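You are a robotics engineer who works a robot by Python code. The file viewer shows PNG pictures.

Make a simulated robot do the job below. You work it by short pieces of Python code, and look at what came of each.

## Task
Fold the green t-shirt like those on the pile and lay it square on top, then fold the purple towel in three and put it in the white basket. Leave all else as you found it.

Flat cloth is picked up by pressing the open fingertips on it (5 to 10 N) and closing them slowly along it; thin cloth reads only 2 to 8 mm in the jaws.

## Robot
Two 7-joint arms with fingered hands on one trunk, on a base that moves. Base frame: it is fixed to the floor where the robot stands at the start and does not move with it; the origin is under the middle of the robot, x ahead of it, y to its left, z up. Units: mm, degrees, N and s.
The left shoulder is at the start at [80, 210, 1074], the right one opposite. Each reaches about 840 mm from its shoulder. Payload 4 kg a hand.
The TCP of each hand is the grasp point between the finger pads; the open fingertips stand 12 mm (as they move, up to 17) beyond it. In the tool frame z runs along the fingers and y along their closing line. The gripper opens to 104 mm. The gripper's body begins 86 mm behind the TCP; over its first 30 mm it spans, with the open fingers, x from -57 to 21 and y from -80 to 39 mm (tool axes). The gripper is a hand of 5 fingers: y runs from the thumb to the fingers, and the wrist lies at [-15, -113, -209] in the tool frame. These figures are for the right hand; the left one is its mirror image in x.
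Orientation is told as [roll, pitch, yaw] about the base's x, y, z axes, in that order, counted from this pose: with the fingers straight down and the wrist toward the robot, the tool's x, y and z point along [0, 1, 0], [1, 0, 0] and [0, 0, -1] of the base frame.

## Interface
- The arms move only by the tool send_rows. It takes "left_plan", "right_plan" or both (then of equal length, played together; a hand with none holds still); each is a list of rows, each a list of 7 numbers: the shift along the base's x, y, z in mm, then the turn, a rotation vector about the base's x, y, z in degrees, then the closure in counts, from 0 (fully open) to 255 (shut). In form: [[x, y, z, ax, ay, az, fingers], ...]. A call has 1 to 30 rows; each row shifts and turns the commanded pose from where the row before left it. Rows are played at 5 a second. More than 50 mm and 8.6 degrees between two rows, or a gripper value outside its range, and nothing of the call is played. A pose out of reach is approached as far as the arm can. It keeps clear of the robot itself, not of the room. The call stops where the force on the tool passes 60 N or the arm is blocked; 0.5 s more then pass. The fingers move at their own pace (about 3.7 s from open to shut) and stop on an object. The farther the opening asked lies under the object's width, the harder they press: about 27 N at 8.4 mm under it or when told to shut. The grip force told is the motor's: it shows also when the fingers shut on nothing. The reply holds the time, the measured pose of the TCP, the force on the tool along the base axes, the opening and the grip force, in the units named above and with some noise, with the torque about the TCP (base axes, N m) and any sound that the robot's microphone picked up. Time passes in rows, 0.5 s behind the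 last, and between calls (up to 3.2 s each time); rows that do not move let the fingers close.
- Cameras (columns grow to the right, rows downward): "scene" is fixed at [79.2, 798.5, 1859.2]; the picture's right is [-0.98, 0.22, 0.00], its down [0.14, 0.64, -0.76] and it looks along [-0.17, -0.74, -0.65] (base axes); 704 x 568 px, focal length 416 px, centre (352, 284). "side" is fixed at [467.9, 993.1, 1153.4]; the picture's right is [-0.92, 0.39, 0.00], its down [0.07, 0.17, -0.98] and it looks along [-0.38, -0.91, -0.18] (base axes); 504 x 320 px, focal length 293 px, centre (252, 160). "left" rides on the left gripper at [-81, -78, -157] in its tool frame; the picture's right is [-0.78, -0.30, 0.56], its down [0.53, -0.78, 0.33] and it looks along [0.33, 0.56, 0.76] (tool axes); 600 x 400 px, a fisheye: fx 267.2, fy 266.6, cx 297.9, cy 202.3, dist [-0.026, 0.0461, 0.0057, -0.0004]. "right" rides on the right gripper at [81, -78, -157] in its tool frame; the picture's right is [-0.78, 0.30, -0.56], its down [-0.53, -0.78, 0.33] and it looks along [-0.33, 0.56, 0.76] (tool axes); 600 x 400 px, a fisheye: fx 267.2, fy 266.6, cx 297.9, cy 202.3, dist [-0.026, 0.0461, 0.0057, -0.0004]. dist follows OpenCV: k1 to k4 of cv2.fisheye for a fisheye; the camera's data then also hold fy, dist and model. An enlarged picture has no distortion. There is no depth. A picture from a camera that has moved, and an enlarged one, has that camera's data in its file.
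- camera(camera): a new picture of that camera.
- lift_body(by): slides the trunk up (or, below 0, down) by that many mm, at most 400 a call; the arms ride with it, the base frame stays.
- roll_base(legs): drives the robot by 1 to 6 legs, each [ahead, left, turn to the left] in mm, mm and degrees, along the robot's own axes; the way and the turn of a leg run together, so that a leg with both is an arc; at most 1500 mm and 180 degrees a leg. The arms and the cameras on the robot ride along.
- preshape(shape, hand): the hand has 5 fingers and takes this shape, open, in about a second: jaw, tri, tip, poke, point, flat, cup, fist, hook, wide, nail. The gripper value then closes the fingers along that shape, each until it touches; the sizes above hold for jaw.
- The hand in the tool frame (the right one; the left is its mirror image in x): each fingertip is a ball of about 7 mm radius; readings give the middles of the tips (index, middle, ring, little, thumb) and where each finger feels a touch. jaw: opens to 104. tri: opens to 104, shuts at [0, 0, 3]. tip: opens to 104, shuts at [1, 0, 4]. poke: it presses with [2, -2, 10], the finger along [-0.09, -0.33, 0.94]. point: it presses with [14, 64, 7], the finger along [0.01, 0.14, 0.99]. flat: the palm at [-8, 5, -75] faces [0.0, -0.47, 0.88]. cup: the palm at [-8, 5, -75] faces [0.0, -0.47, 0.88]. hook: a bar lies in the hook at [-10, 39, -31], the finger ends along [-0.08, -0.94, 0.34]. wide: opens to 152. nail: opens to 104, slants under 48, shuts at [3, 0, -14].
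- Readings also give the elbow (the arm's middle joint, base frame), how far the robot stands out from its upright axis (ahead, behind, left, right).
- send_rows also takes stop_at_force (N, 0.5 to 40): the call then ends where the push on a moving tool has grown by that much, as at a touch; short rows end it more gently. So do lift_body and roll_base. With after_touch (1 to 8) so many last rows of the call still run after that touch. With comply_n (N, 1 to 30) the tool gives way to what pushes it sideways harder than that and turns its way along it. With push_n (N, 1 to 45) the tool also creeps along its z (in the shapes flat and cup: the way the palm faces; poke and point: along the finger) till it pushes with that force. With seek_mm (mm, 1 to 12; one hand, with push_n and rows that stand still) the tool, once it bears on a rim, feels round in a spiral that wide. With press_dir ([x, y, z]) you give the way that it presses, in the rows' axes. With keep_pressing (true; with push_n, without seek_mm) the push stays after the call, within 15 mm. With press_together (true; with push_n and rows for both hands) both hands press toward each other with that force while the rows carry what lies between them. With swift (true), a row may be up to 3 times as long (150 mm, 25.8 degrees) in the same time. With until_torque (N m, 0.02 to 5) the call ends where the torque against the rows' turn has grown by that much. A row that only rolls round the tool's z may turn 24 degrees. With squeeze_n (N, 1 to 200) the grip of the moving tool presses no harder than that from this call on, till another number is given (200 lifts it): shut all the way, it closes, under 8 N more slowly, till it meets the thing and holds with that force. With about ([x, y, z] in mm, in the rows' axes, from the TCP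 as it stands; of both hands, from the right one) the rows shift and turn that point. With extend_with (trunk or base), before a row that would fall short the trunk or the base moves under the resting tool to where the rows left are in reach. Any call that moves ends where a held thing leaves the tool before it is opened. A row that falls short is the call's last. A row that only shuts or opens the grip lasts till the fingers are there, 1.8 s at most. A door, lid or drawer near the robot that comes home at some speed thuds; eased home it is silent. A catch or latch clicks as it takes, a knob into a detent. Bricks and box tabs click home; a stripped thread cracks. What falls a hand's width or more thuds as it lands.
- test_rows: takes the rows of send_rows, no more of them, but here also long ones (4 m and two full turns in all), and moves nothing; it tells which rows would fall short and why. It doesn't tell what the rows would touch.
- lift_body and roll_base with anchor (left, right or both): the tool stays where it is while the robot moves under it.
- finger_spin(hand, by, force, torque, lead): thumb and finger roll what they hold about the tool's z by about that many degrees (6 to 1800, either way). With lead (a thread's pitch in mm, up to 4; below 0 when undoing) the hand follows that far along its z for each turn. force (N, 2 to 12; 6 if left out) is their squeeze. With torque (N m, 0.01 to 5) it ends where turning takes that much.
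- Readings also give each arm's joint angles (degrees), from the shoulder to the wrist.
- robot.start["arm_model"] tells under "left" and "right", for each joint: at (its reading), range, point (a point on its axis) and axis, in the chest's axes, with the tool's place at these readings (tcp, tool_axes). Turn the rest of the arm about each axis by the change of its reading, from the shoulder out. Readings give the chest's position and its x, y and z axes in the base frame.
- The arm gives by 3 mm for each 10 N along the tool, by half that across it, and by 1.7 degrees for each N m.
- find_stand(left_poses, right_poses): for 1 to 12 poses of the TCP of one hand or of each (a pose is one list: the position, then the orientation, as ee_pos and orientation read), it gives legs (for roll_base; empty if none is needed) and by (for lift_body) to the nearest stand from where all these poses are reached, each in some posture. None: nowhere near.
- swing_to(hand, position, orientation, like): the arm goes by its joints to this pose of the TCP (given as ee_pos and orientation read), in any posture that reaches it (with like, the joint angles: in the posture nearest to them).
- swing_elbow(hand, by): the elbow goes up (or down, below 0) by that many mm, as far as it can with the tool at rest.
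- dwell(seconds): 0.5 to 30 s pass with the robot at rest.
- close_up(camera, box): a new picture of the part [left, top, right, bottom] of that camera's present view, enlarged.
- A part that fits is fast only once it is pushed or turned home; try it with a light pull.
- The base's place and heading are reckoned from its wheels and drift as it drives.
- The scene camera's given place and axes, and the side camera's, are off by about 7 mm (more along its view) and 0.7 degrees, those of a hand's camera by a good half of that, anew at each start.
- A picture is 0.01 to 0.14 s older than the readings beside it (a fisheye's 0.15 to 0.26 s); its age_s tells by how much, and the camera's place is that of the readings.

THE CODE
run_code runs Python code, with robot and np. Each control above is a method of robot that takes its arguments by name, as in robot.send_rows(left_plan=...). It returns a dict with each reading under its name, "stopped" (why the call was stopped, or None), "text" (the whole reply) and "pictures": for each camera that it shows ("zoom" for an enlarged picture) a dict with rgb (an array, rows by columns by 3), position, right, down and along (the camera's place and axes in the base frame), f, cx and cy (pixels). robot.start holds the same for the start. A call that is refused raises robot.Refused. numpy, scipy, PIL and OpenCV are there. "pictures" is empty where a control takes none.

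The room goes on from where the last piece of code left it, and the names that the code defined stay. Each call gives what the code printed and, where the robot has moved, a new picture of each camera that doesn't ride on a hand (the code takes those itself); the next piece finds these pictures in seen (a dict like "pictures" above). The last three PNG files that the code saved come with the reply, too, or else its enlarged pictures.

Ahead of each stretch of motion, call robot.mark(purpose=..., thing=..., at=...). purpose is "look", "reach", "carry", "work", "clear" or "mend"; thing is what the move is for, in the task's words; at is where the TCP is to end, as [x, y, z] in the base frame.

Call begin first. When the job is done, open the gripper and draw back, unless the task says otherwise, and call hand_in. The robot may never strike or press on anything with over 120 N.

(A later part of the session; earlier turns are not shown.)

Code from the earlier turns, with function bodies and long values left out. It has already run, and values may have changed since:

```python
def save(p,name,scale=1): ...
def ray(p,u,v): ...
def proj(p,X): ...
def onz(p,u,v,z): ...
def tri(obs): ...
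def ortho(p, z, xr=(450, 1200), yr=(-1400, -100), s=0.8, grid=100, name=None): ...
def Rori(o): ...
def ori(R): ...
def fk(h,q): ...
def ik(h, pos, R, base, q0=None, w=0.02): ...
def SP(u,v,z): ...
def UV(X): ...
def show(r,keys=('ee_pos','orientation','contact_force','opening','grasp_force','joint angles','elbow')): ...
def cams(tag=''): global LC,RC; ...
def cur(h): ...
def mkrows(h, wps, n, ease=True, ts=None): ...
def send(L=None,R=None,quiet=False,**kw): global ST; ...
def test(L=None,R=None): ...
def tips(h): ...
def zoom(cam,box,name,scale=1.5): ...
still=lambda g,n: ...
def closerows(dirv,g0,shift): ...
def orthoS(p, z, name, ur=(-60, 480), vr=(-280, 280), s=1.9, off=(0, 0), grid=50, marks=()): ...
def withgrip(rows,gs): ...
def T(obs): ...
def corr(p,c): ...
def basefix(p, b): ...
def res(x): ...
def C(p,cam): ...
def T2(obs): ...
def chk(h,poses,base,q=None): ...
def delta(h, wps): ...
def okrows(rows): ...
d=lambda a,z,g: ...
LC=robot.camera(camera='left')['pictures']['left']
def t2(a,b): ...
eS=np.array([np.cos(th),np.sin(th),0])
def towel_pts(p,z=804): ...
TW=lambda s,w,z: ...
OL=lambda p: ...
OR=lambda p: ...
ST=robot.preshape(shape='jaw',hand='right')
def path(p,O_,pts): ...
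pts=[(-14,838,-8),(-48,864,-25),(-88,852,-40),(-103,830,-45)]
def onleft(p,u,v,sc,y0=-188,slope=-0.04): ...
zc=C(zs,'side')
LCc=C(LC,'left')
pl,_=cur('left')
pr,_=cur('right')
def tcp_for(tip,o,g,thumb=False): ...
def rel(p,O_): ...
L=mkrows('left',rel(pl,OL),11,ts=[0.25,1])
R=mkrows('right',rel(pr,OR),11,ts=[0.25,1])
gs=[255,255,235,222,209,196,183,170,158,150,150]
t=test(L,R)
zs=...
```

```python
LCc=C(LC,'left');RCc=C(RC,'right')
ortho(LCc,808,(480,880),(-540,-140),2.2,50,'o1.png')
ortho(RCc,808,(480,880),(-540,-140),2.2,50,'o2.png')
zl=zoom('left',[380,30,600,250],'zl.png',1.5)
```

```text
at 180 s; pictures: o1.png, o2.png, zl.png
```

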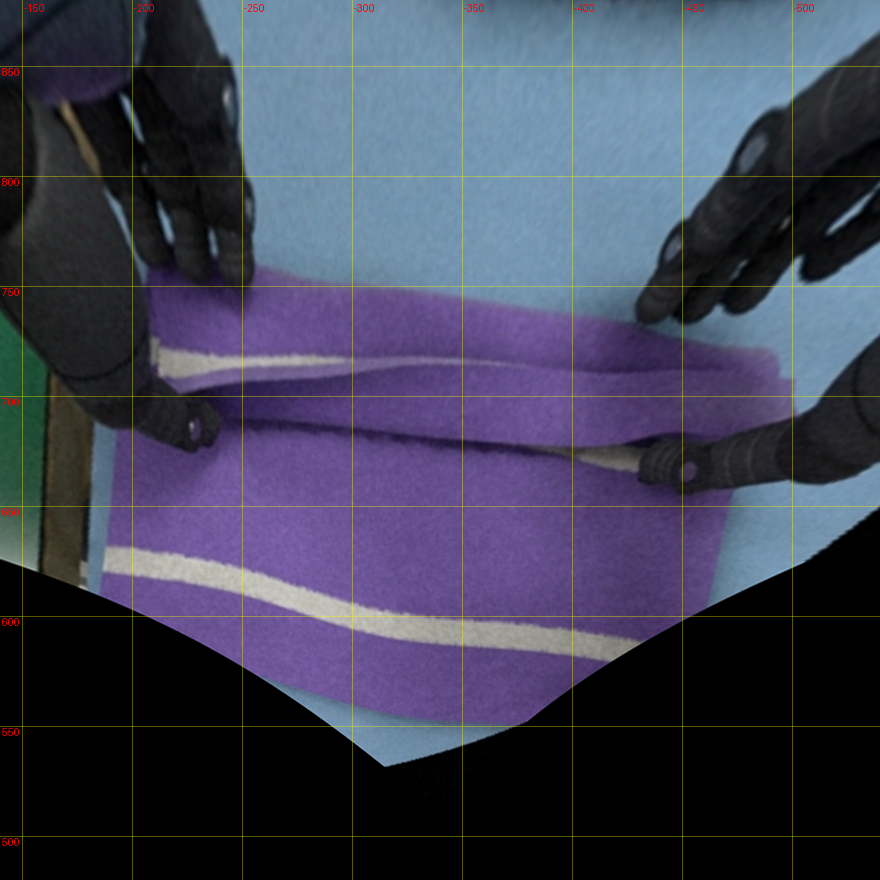

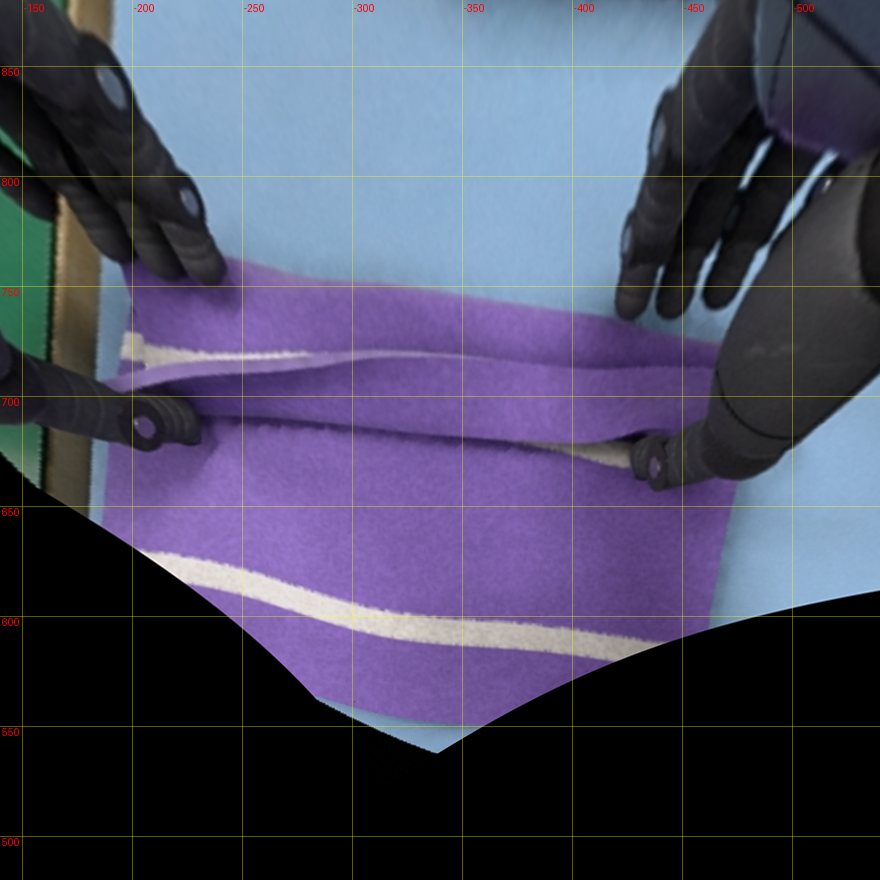

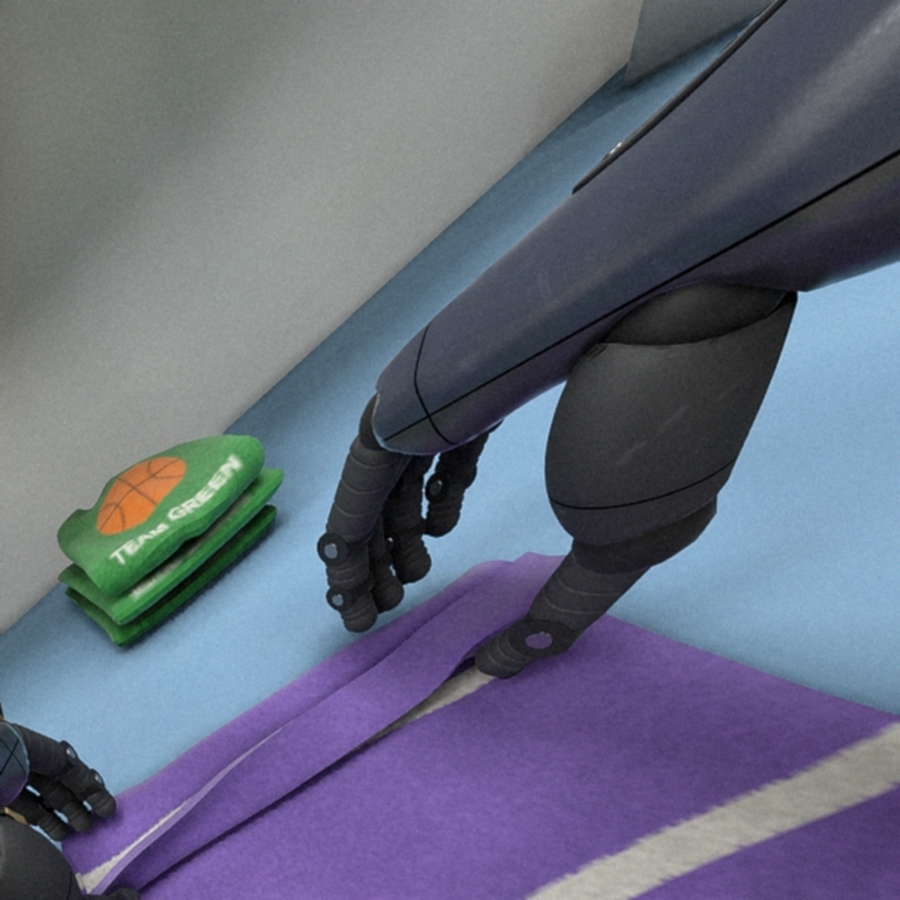

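```python
th2=np.radians(-9);eS2=np.array([np.cos(th2),np.sin(th2),0]);eW2=np.array([-np.sin(th2),np.cos(th2),0])
OL2=lambda p:[-5,p,-14]
OR2=lambda p:[5,p,0]
robot.mark(purpose='work',thing='purple towel',at=[640,-325,835])
g=150
def stroke(t0,O_,pts): return [(tcp_for(np.array([t0[0],t0[1],0.])+eS2*d+[0,0,z],O_(p),g),O_(p),g) for d,z,p in pts]
L=mkrows('left',stroke((733,-248),OL2,[(-10,828,5),(-24,823,12),(-62,821.5,15),(-78,832,15)]),13,ts=[0.25,0.45,0.85,1])
R=mkrows('right',stroke((722,-428),OR2,[(-9,831,5),(-22,824.5,12),(-66,821.5,15),(-82,832,15)]),13,ts=[0.25,0.45,0.85,1])
print(okrows(L),okrows(R));t=test(L,R)
if 'every row' in t['text']:
    send(L,R);print(tips('left'),tips('right'));cams()
    zs=zoom('side',[10,160,94,244],'zs.png',1.8)
```

```text
(np.float64(8.9), np.float64(4.3)) (np.float64(10.8), np.float64(4.5))
TEST every row is in reach
left fingertips at the last pose, as now bent (base frame): [[654.0, -242.0, 832.0], [658.0, -225.0, 831.0], [664.0, -209.0, 833.0], [672.0, -194.0, 843.0], [601.0, -222.0, 848.0]]
right fingertips at the last pose, as now bent (base frame): [[642.0, -409.0, 833.0], [641.0, -426.0, 831.0], [642.0, -443.0, 833.0], [647.0, -459.0, 843.0], [585.0, -415.0, 848.0]]
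stopped: None t 182.7 base [204.9, -319.5, -4.0] chest [205.3, -318.1, 1200.0]
  left ee_pos=[630.2, -228.7, 842.6] orientation=[-5.4, 14.9, -14.1] contact_force=[0.5, -0.1, 0.5] opening=42.9 grasp_force=0.1 joint angles=[36.5, 19.3, -54.6, 108.1, 16.3, -95.7, 16.9] elbow=[362.0, -53.0, 913.0]
  right ee_pos=[614.7, -415.5, 843.8] orientation=[5.3, 14.8, -0.1] contact_force=[3.7, -0.2, 0.0] opening=42.9 grasp_force=0.1 joint angles=[-16.5, 13.5, -4.0, 107.1, -1.4, -97.9, 18.7] elbow=[319.0, -523.0, 904.0]
[[ 654. -241.  832.]
 [ 659. -225.  830.]
 [ 664. -208.  833.]
 [ 671. -194.  842.]
 [ 601. -222.  848.]] [[ 642. -409.  833.]
 [ 641. -427.  832.]
 [ 642. -444.  834.]
 [ 645. -459.  843.]
 [ 585. -416.  849.]]
at 183 s; pictures: scene, side, l.png, r.png, zs.png
```

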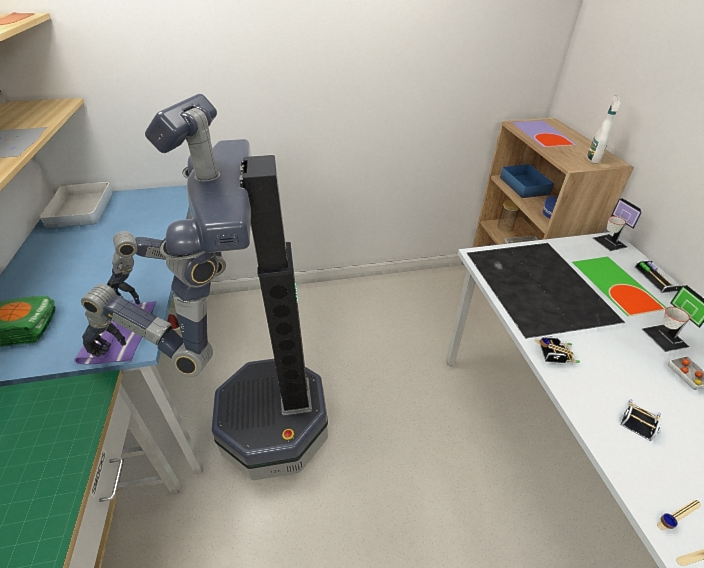

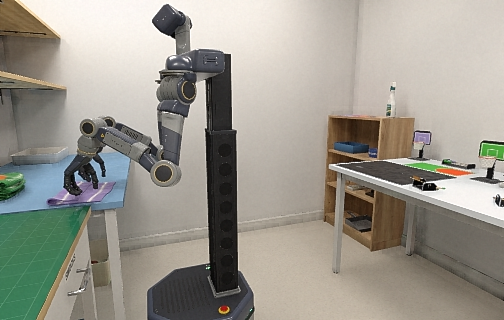

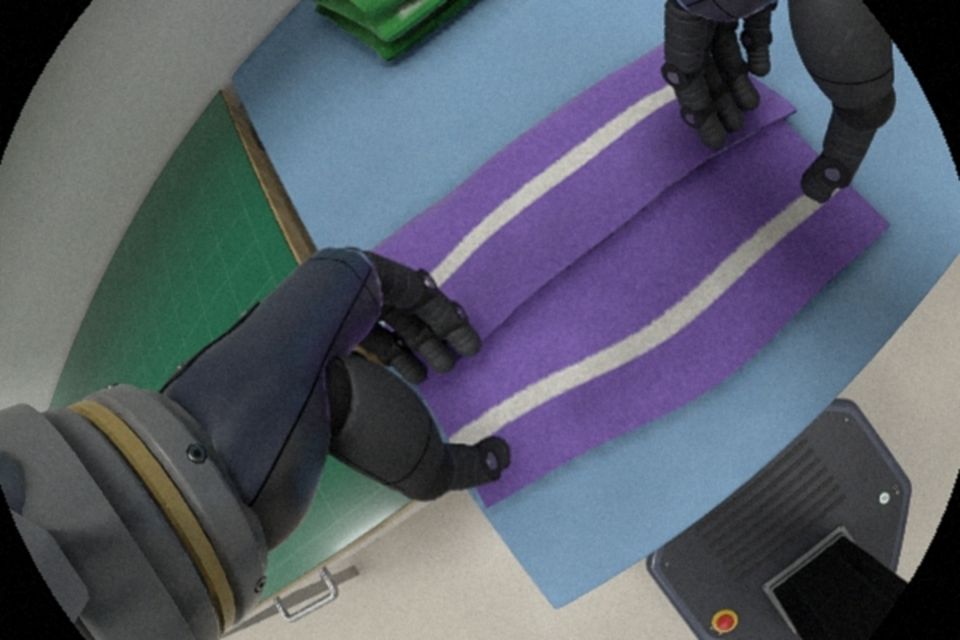

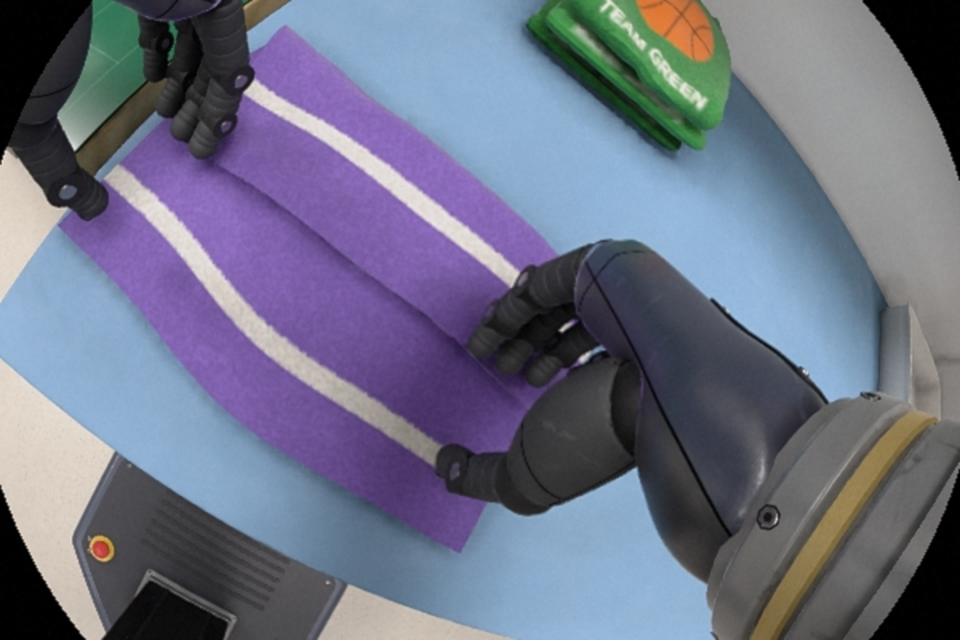

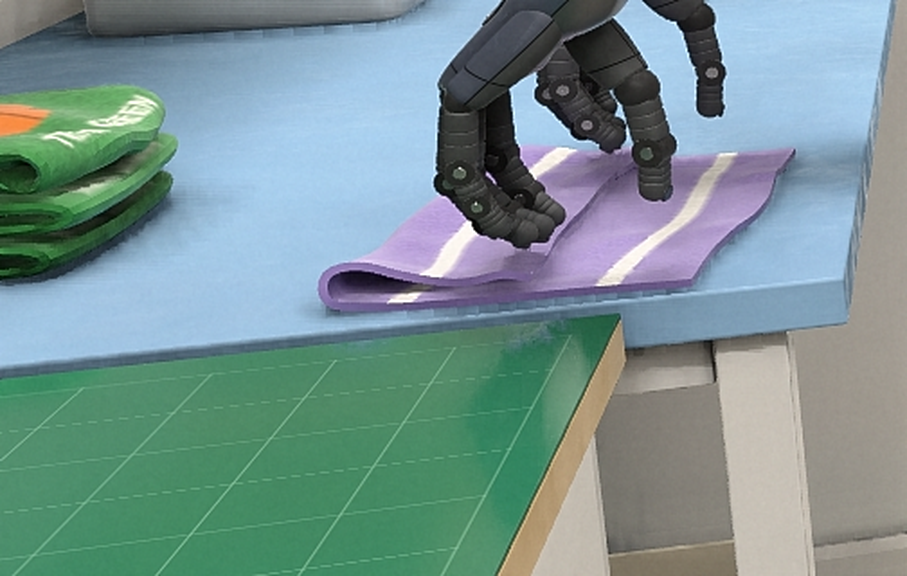

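```python
LCc=C(LC,'left');RCc=C(RC,'right')
ortho(LCc,807,(480,880),(-540,-140),2.2,50,'o1.png')
ortho(RCc,807,(480,880),(-540,-140),2.2,50,'o2.png')
zc=C(zs,'side')
for n,(u,v) in dict(near=(692,282),stripe1=(605,286),stripe2=(400,301),fold=(319,290),foldtop=(350,263),foldbot=(340,310),edge=(540,275)).items(): print(n,onleft(zc,u,v,1.8,-182,-0.1))
```

```text
near [ 586. -183.  802.]
stripe1 [ 628. -187.  804.]
stripe2 [ 722. -197.  805.]
fold [ 757. -200.  815.]
foldtop [ 742. -199.  828.]
foldbot [ 749. -199.  804.]
edge [ 657. -190.  813.]
at 183 s; pictures: o1.png, o2.png
```

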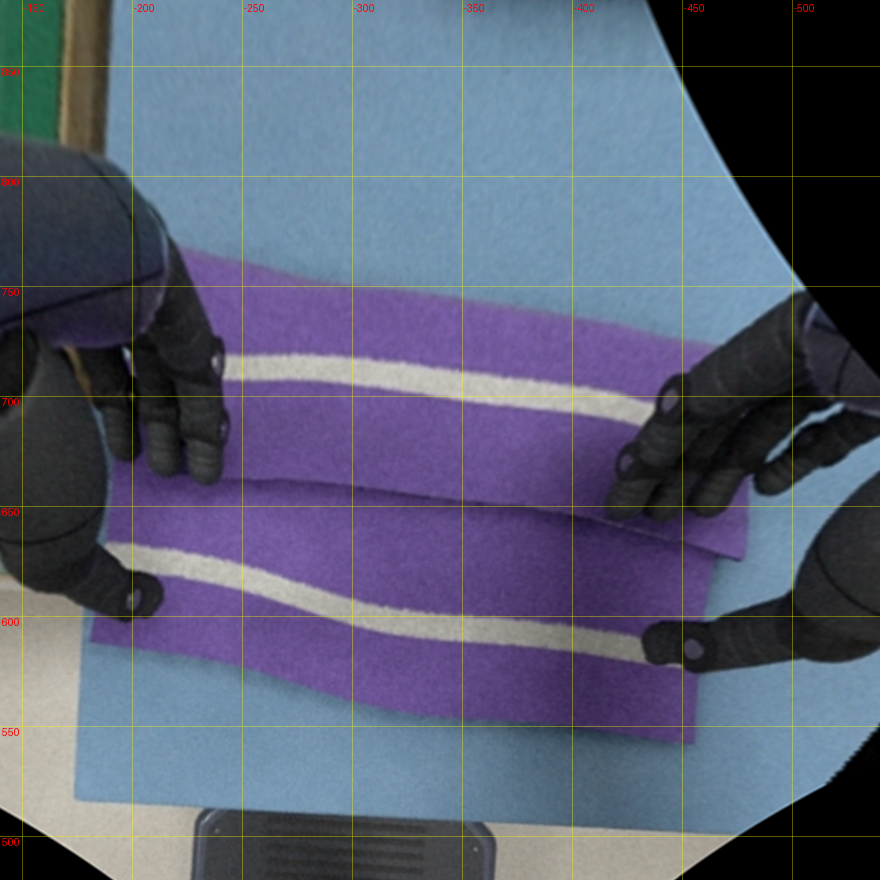

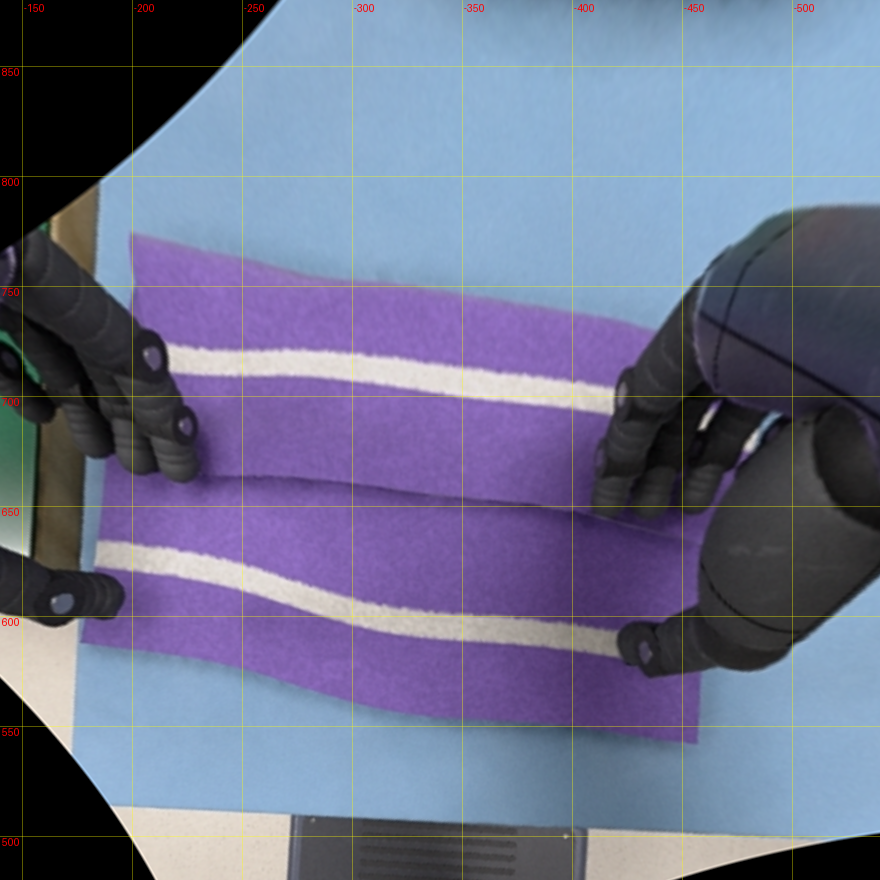

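```python
OL3=lambda p:[-5,p,-17]
OR3=lambda p:[5,p,-1]
g=177
PL=tcp_for((585,-233,814.5),OL3(0),g,True);PR=tcp_for((554.5,-406,814.5),OR3(0),g,True);print(PL,PR)
robot.mark(purpose='reach',thing='purple towel',at=[float(x) for x in (PL+PR)/2])
L=mkrows('left',[(PL+[5,2,15],OL3(4),g),(PL,OL3(0),g)],7,ts=[0.6,1])
R=mkrows('right',[(PR+[7,-2,15],OR3(4),g),(PR,OR3(0),g)],7,ts=[0.6,1])
print(okrows(L),okrows(R));t=test(L,R)
if 'every row' in t['text']:
    send(L,R);print(tips('left'),tips('right'));cams()
```

```text
[ 607.47234317 -239.55150164  817.98668144] [ 577.89699375 -406.71348761  817.98668144]
(np.float64(6.3), np.float64(3.1)) (np.float64(9.1), np.float64(3.0))
TEST every row is in reach
left fingertips at the last pose, as now bent (base frame): [[632.0, -254.0, 815.0], [637.0, -238.0, 813.0], [643.0, -222.0, 816.0], [650.0, -207.0, 827.0], [579.0, -231.0, 815.0]]
right fingertips at the last pose, as now bent (base frame): [[607.0, -401.0, 814.0], [607.0, -418.0, 812.0], [606.0, -435.0, 815.0], [608.0, -451.0, 826.0], [548.0, -406.0, 815.0]]
stopped: None t 184.5 base [204.9, -319.5, -4.0] chest [204.6, -318.4, 1199.6]
  left ee_pos=[607.7, -239.4, 818.3] orientation=[-5.0, 0.1, -17.3] contact_force=[-0.7, -1.8, 0.4] opening=31.2 grasp_force=0.0 joint angles=[49.2, -12.3, -54.0, 116.8, 1.7, -73.9, -10.9] elbow=[232.0, -156.0, 909.0]
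  right ee_pos=[578.0, -406.6, 817.5] orientation=[4.8, 0.2, -1.0] contact_force=[2.7, -1.0, 1.7] opening=31.6 grasp_force=0.1 joint angles=[-20.8, -7.5, -8.5, 117.3, -13.3, -74.7, 27.1] elbow=[214.0, -553.0, 905.0]
[[ 628. -254.  814.]
 [ 633. -236.  814.]
 [ 638. -220.  816.]
 [ 644. -206.  826.]
 [ 585. -232.  815.]] [[ 601. -402.  814.]
 [ 600. -418.  812.]
 [ 602. -435.  815.]
 [ 603. -451.  826.]
 [ 554. -406.  814.]]
at 185 s; pictures: scene, side, l.png, r.png
```

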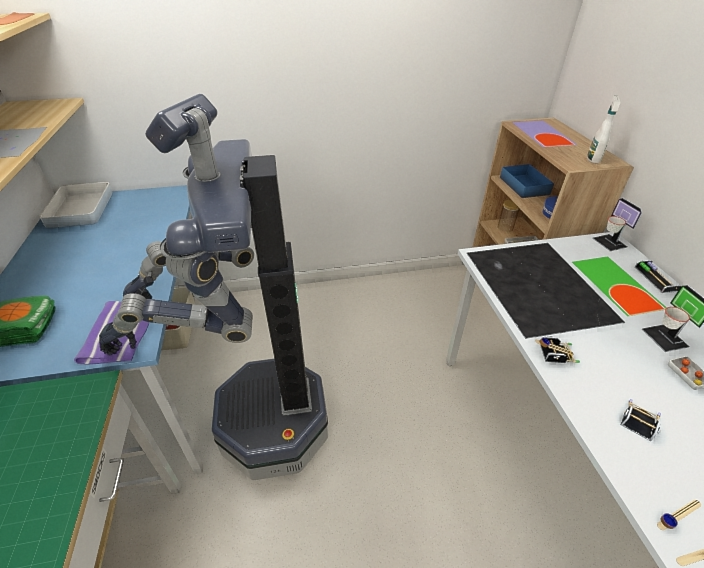

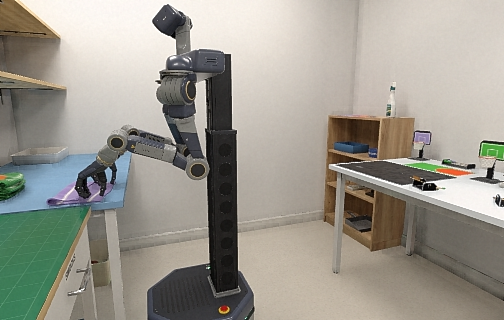

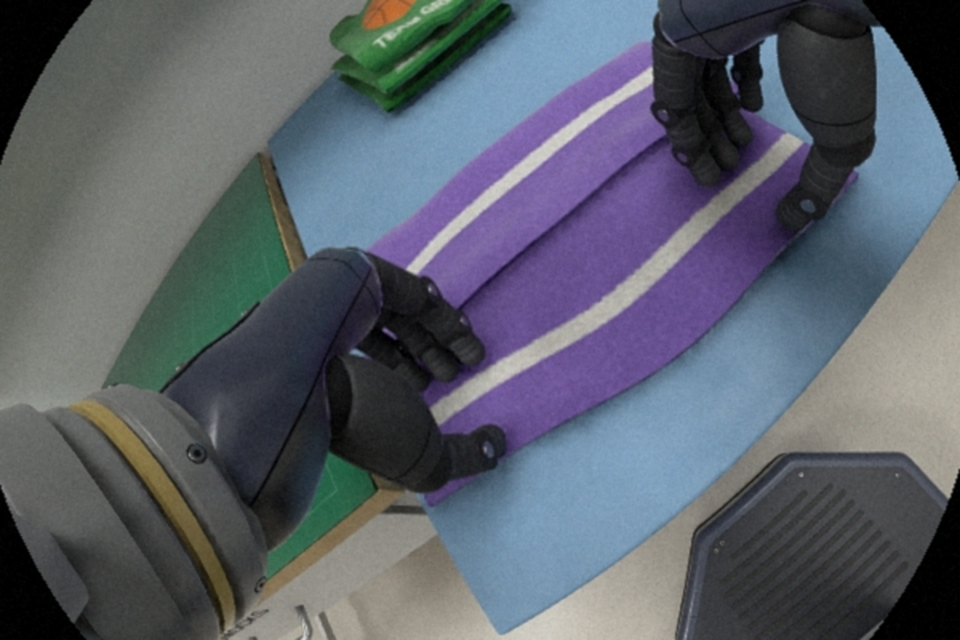

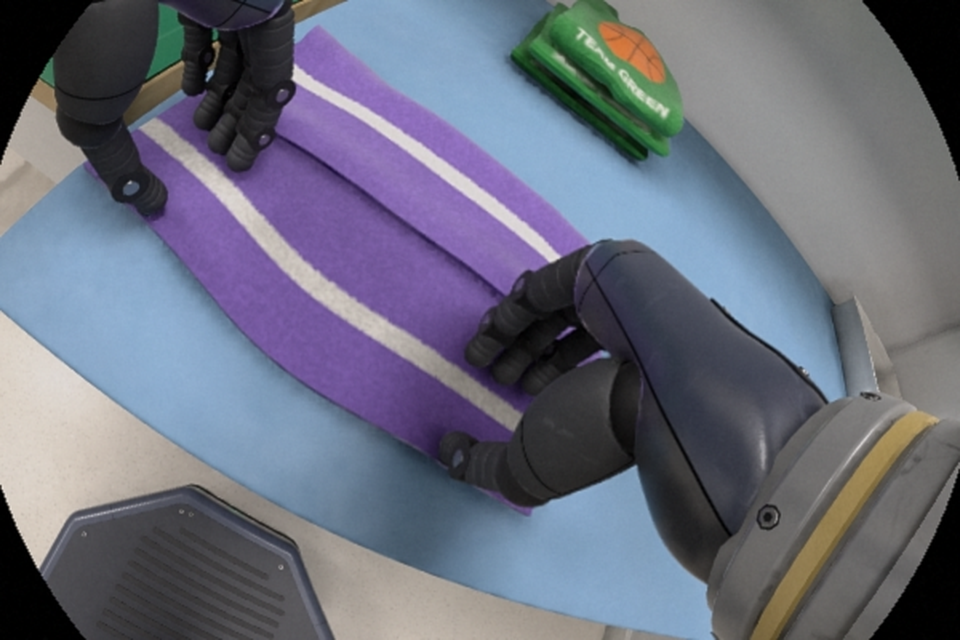

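```python
robot.mark(purpose='work',thing='purple towel',at=[605,-325,814])
pr_=still(g,5);pr_[0][4]=-0.8;pr_[1][4]=-0.7
send(pr_,pr_,push_n=7)
dl=Rori(OL3(0))[:,1];dr=Rori(OR3(0))[:,1]
send(closerows(dl,g,12),closerows(dr,g,12),push_n=7)
print(tips('left'),tips('right'));cams()
zs=zoom('side',[20,160,104,244],'zs.png',1.8)
```

```text
stopped: None t 186.0 base [204.9, -319.5, -4.0] chest [203.1, -318.4, 1199.7]
  left ee_pos=[606.7, -240.0, 814.7] orientation=[-4.6, -1.7, -17.3] contact_force=[-0.1, 0.7, 7.2] opening=29.8 grasp_force=0.1 joint angles=[48.4, -15.4, -51.6, 116.8, 1.2, -70.2, -14.0] elbow=[220.0, -167.0, 914.0]
  right ee_pos=[577.5, -406.3, 815.3] orientation=[5.0, -1.4, -1.0] contact_force=[2.7, -2.3, 6.9] opening=32.5 grasp_force=0.0 joint angles=[-21.0, -9.0, -8.6, 117.2, -14.4, -71.8, 27.9] elbow=[206.0, -556.0, 907.0]
stopped: None t 188.3 base [204.9, -319.5, -4.0] chest [203.0, -318.4, 1199.6]
  left ee_pos=[618.3, -243.9, 812.7] orientation=[-4.5, -2.0, -17.2] contact_force=[-2.6, -2.0, 8.3] opening=8.5 grasp_force=26.9 joint angles=[48.7, -12.1, -54.0, 114.6, 1.5, -69.7, -10.7] elbow=[233.0, -155.0, 909.0]
  right ee_pos=[590.0, -404.5, 813.9] orientation=[5.2, -1.7, -0.9] contact_force=[-1.2, 0.2, 8.2] opening=5.7 grasp_force=26.8 joint angles=[-20.6, -6.9, -8.2, 115.2, -13.4, -71.4, 27.1] elbow=[217.0, -552.0, 904.0]
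[[ 629. -255.  810.]
 [ 630. -238.  810.]
 [ 633. -220.  812.]
 [ 640. -205.  822.]
 [ 617. -244.  814.]] [[ 603. -401.  811.]
 [ 597. -416.  810.]
 [ 594. -431.  811.]
 [ 596. -449.  822.]
 [ 588. -404.  813.]]
at 188 s; pictures: scene, side, l.png, r.png, zs.png
```

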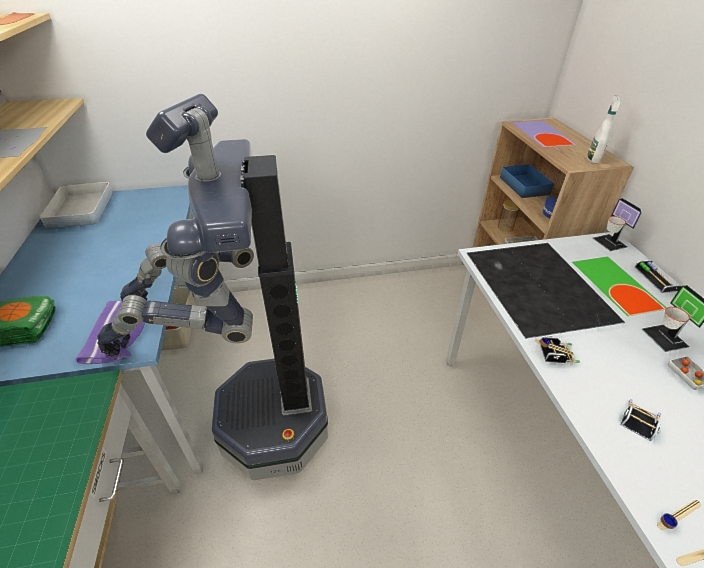

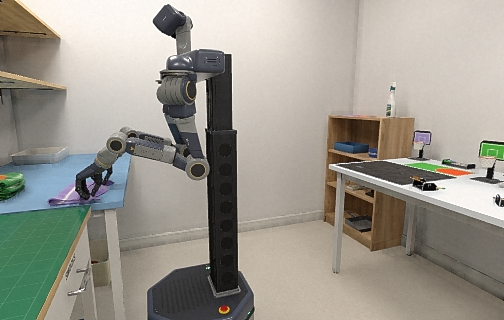

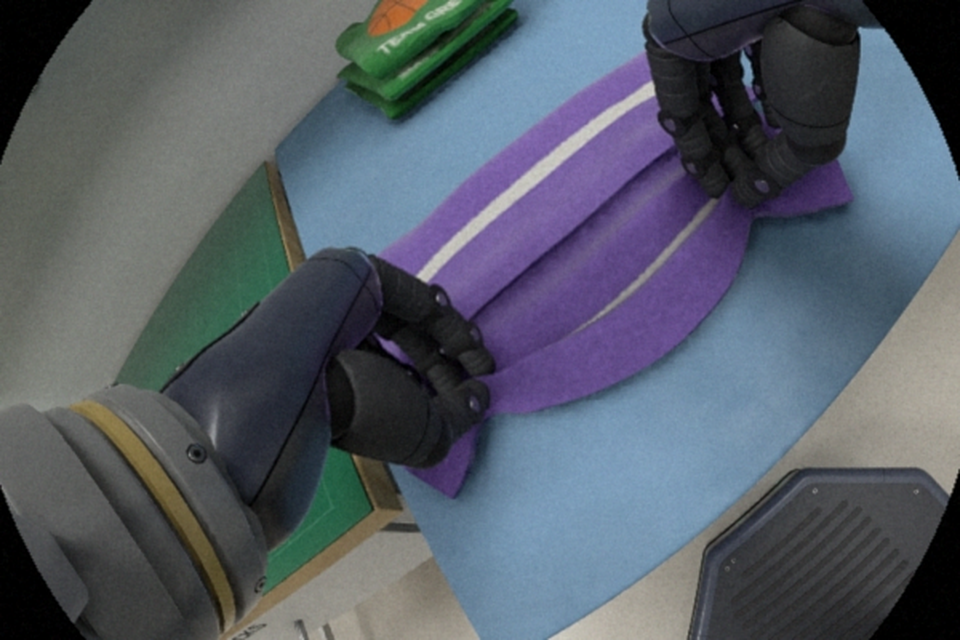

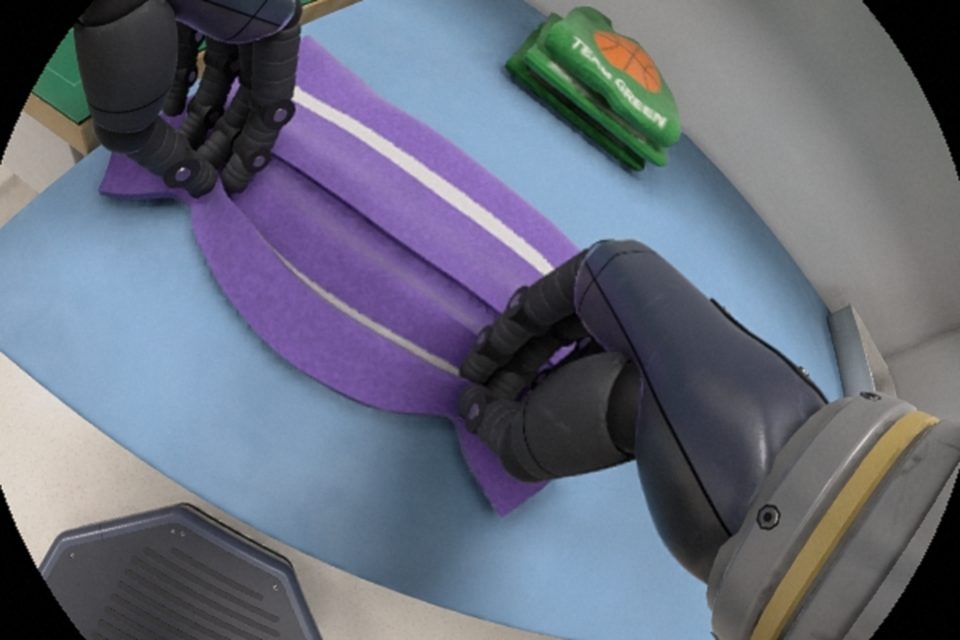

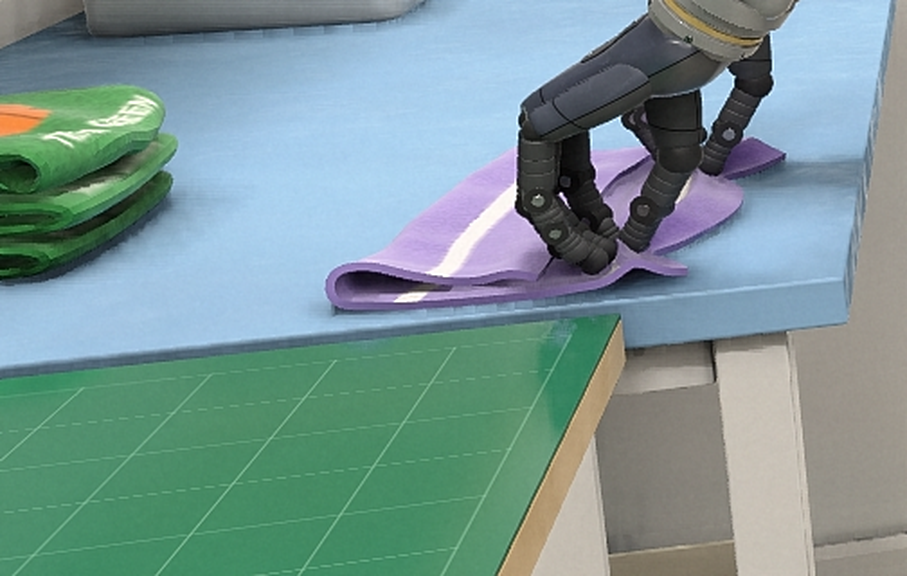

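```python
LCc=C(LC,'left');RCc=C(RC,'right')
ortho(LCc,807,(480,880),(-540,-140),2.2,50,'o1.png')
ortho(RCc,807,(480,880),(-540,-140),2.2,50,'o2.png')
zl=zoom('left',[380,30,560,210],'zl.png',1.5)
print(ST['left_fingertips'],ST['right_fingertips'])
```

```text
[[-6.7, 13.4, 4.0], [9.7, 9.6, 1.9], [27.4, 6.9, -1.1], [42.8, 9.4, -12.3], [-0.5, -1.3, -1.3]] [[2.9, 13.0, 4.0], [-11.4, 6.7, 2.6], [-26.9, 4.5, 0.4], [-43.0, 7.1, -12.1], [0.2, -2.4, 0.4]]
at 188 s; pictures: o1.png, o2.png, zl.png
```

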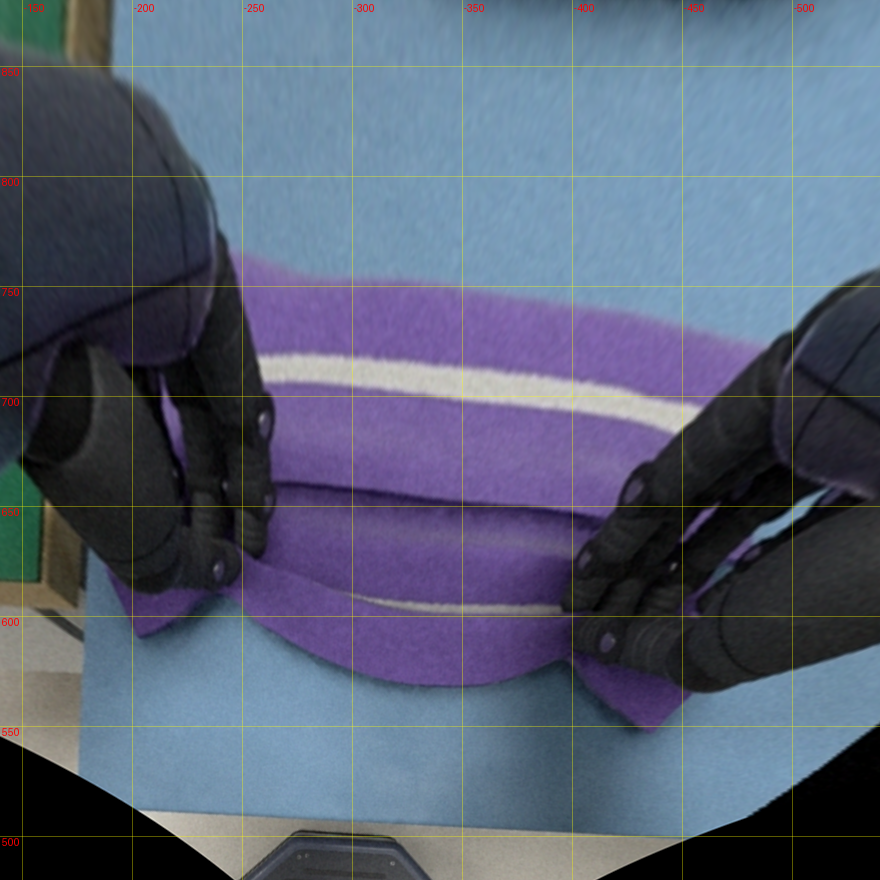

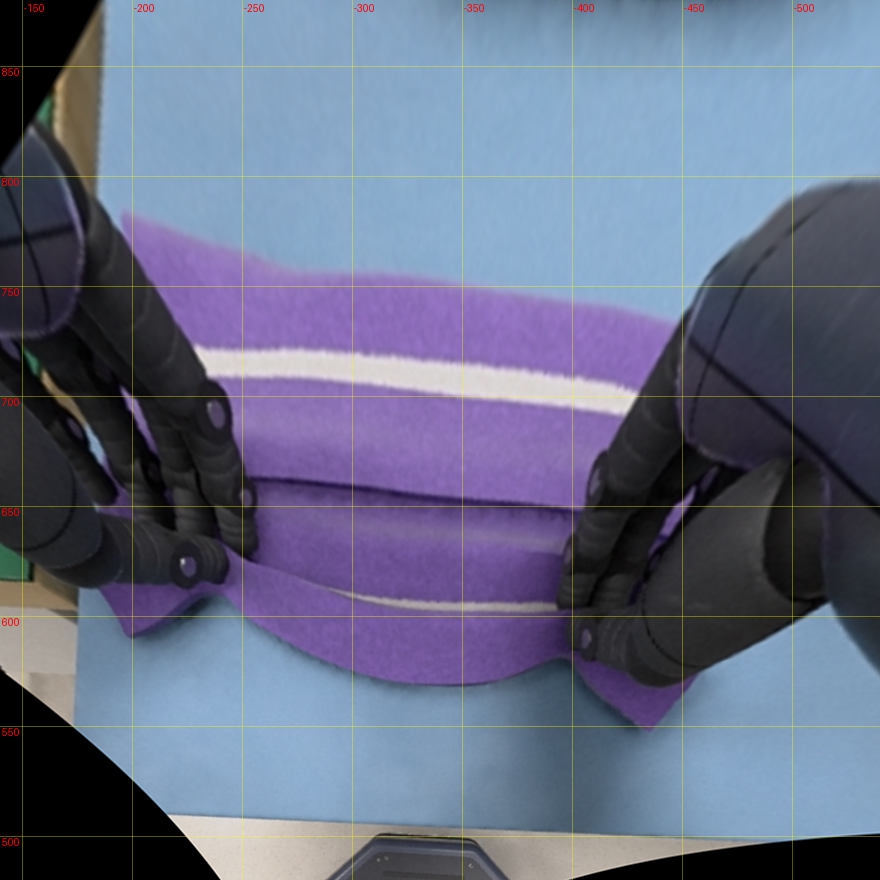

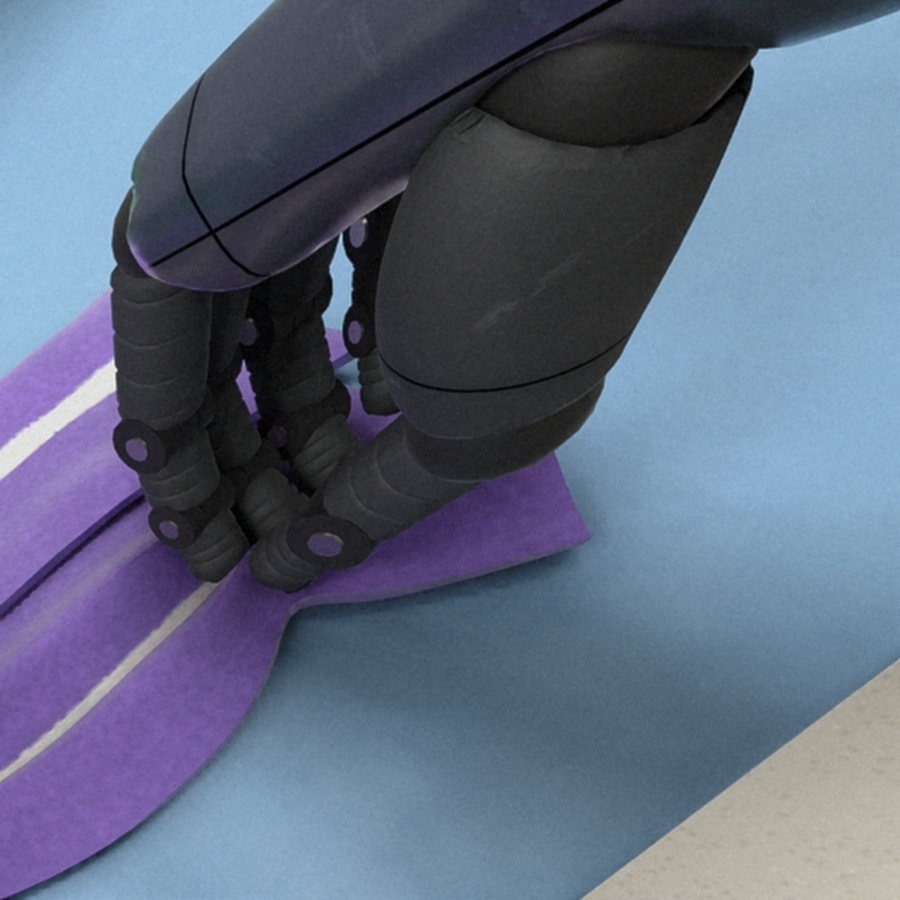

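```python
pl,_=cur('left');pr,_=cur('right')
robot.mark(purpose='work',thing='purple towel',at=[690,-337,843])
def path2(p,O_,pts,sg): return [(np.array([p[0],p[1],0])+eS2*d+sg*eW2*w+np.array([0,0,z]),O_(pt),255) for d,w,z,pt in pts]
pts=[(10,2,838,5),(38,6,866,14),(72,7,861,20),(86,7,843,20)]
L=mkrows('left',path2(pl,OL3,pts,1),13);R=mkrows('right',path2(pr,OR3,pts,-1),13)
print(okrows(L),okrows(R));t=test(L,R)
if 'every row' in t['text']:
    send(L,R);print(tips('left'),tips('right'));cams()
    zs=zoom('side',[20,160,104,244],'zs.png',1.8)
```

```text
(np.float64(12.4), np.float64(2.6)) (np.float64(12.2), np.float64(2.5))
TEST every row is in reach
left fingertips at the last pose, as now bent (base frame): [[713.0, -261.0, 831.0], [716.0, -244.0, 833.0], [718.0, -227.0, 834.0], [728.0, -212.0, 844.0], [704.0, -252.0, 840.0]]
right fingertips at the last pose, as now bent (base frame): [[684.0, -423.0, 830.0], [679.0, -437.0, 832.0], [677.0, -453.0, 835.0], [682.0, -470.0, 844.0], [672.0, -426.0, 839.0]]
stopped: None t 191.4 base [204.9, -319.5, -4.0] chest [206.3, -318.1, 1199.5]
  left ee_pos=[703.8, -253.5, 840.1] orientation=[-5.0, 20.5, -17.1] contact_force=[-2.2, -6.4, -0.3] opening=8.1 grasp_force=26.7 joint angles=[23.6, 39.5, -52.1, 85.6, 30.3, -92.1, 21.7] elbow=[462.0, -38.0, 960.0]
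  right ee_pos=[673.6, -424.2, 839.6] orientation=[5.1, 20.5, -0.7] contact_force=[3.2, 6.2, 1.5] opening=3.3 grasp_force=27.4 joint angles=[-13.9, 26.5, -1.9, 90.1, 1.2, -99.4, 15.6] elbow=[383.0, -513.0, 922.0]
[[ 714. -259.  832.]
 [ 715. -246.  834.]
 [ 718. -229.  836.]
 [ 728. -215.  845.]
 [ 702. -253.  841.]] [[ 684. -422.  831.]
 [ 677. -436.  833.]
 [ 675. -451.  837.]
 [ 681. -467.  846.]
 [ 671. -423.  841.]]
at 191 s; pictures: scene, side, l.png, r.png, zs.png
```

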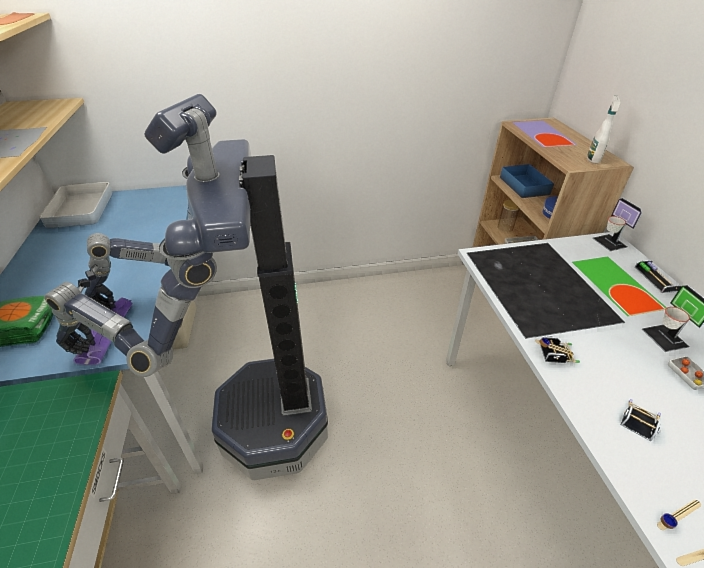

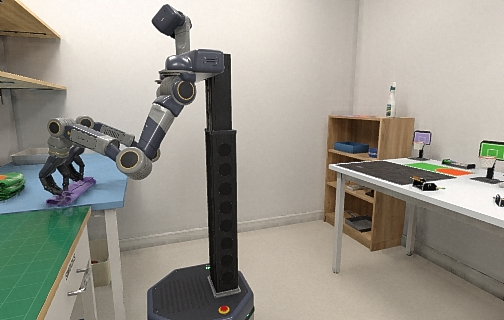

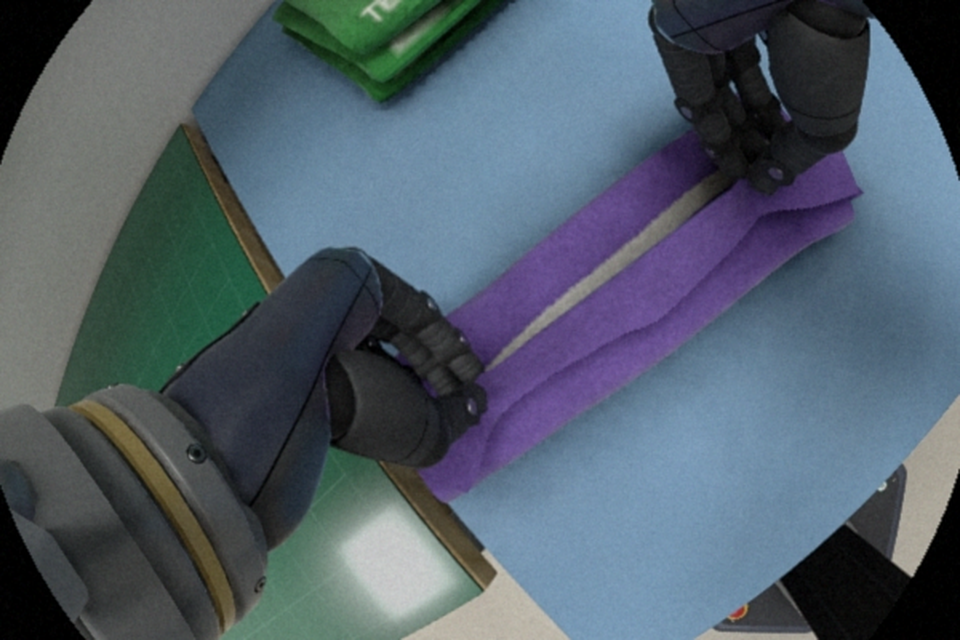

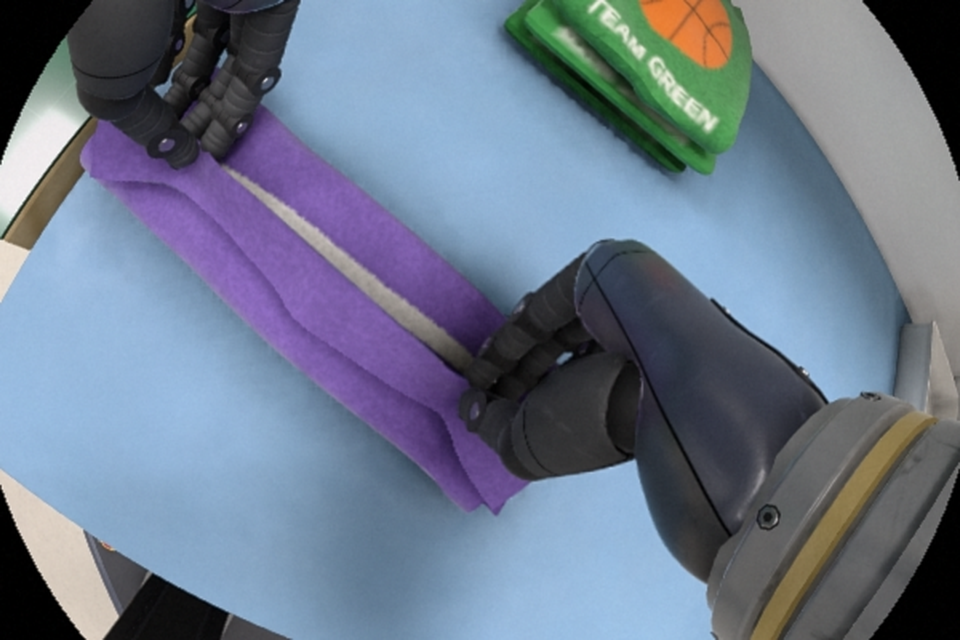

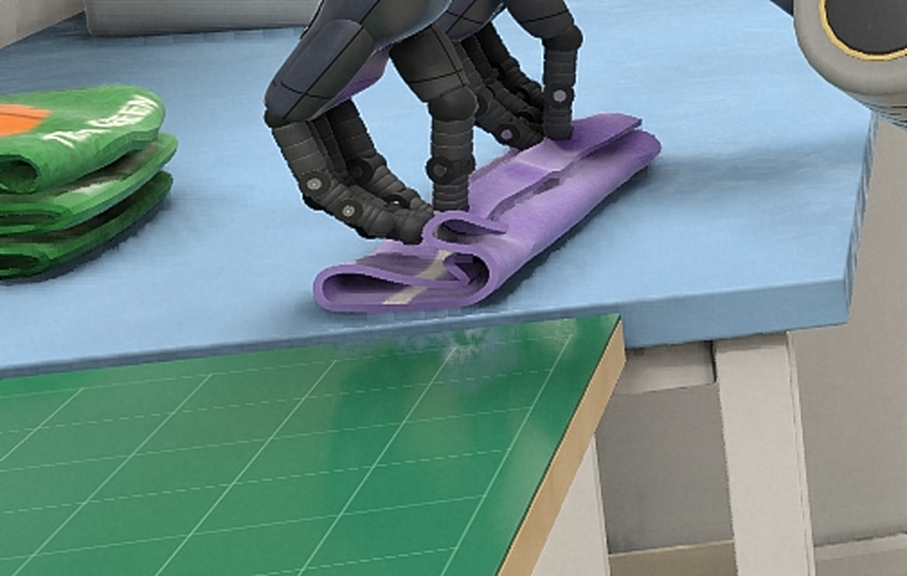

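```python
zc=C(zs,'side')
for n,(u,v) in dict(outer=(497,275),outertop=(465,243),stripe2=(398,302),fold=(314,290),foldtop=(345,264),loopfront=(422,230),looptop=(450,211),tail=(505,231)).items(): print(n,onleft(zc,u,v,1.8,-182,-0.1))
LCc=C(LC,'left');RCc=C(RC,'right')
ortho(LCc,818,(530,830),(-520,-160),2.5,50,'o1.png')
ortho(RCc,818,(530,830),(-520,-160),2.5,50,'o2.png')
print(ST['left_fingertips'],ST['right_fingertips'])
```

```text
outer [ 677. -192.  815.]
outertop [ 690. -193.  834.]
stripe2 [ 723. -197.  805.]
fold [ 759. -200.  815.]
foldtop [ 744. -199.  828.]
loopfront [ 708. -195.  842.]
looptop [ 694. -194.  851.]
tail [ 671. -191.  838.]
[[-2.4, 13.1, 3.5], [10.8, 10.2, 2.1], [27.4, 6.9, -1.1], [42.8, 9.4, -12.3], [0.0, -2.5, -0.2]] [[1.7, 13.0, 4.6], [-12.4, 5.8, 3.6], [-26.9, 2.6, -0.3], [-41.4, 5.3, -12.2], [1.5, -3.0, -0.6]]
at 191 s; pictures: o1.png, o2.png
```

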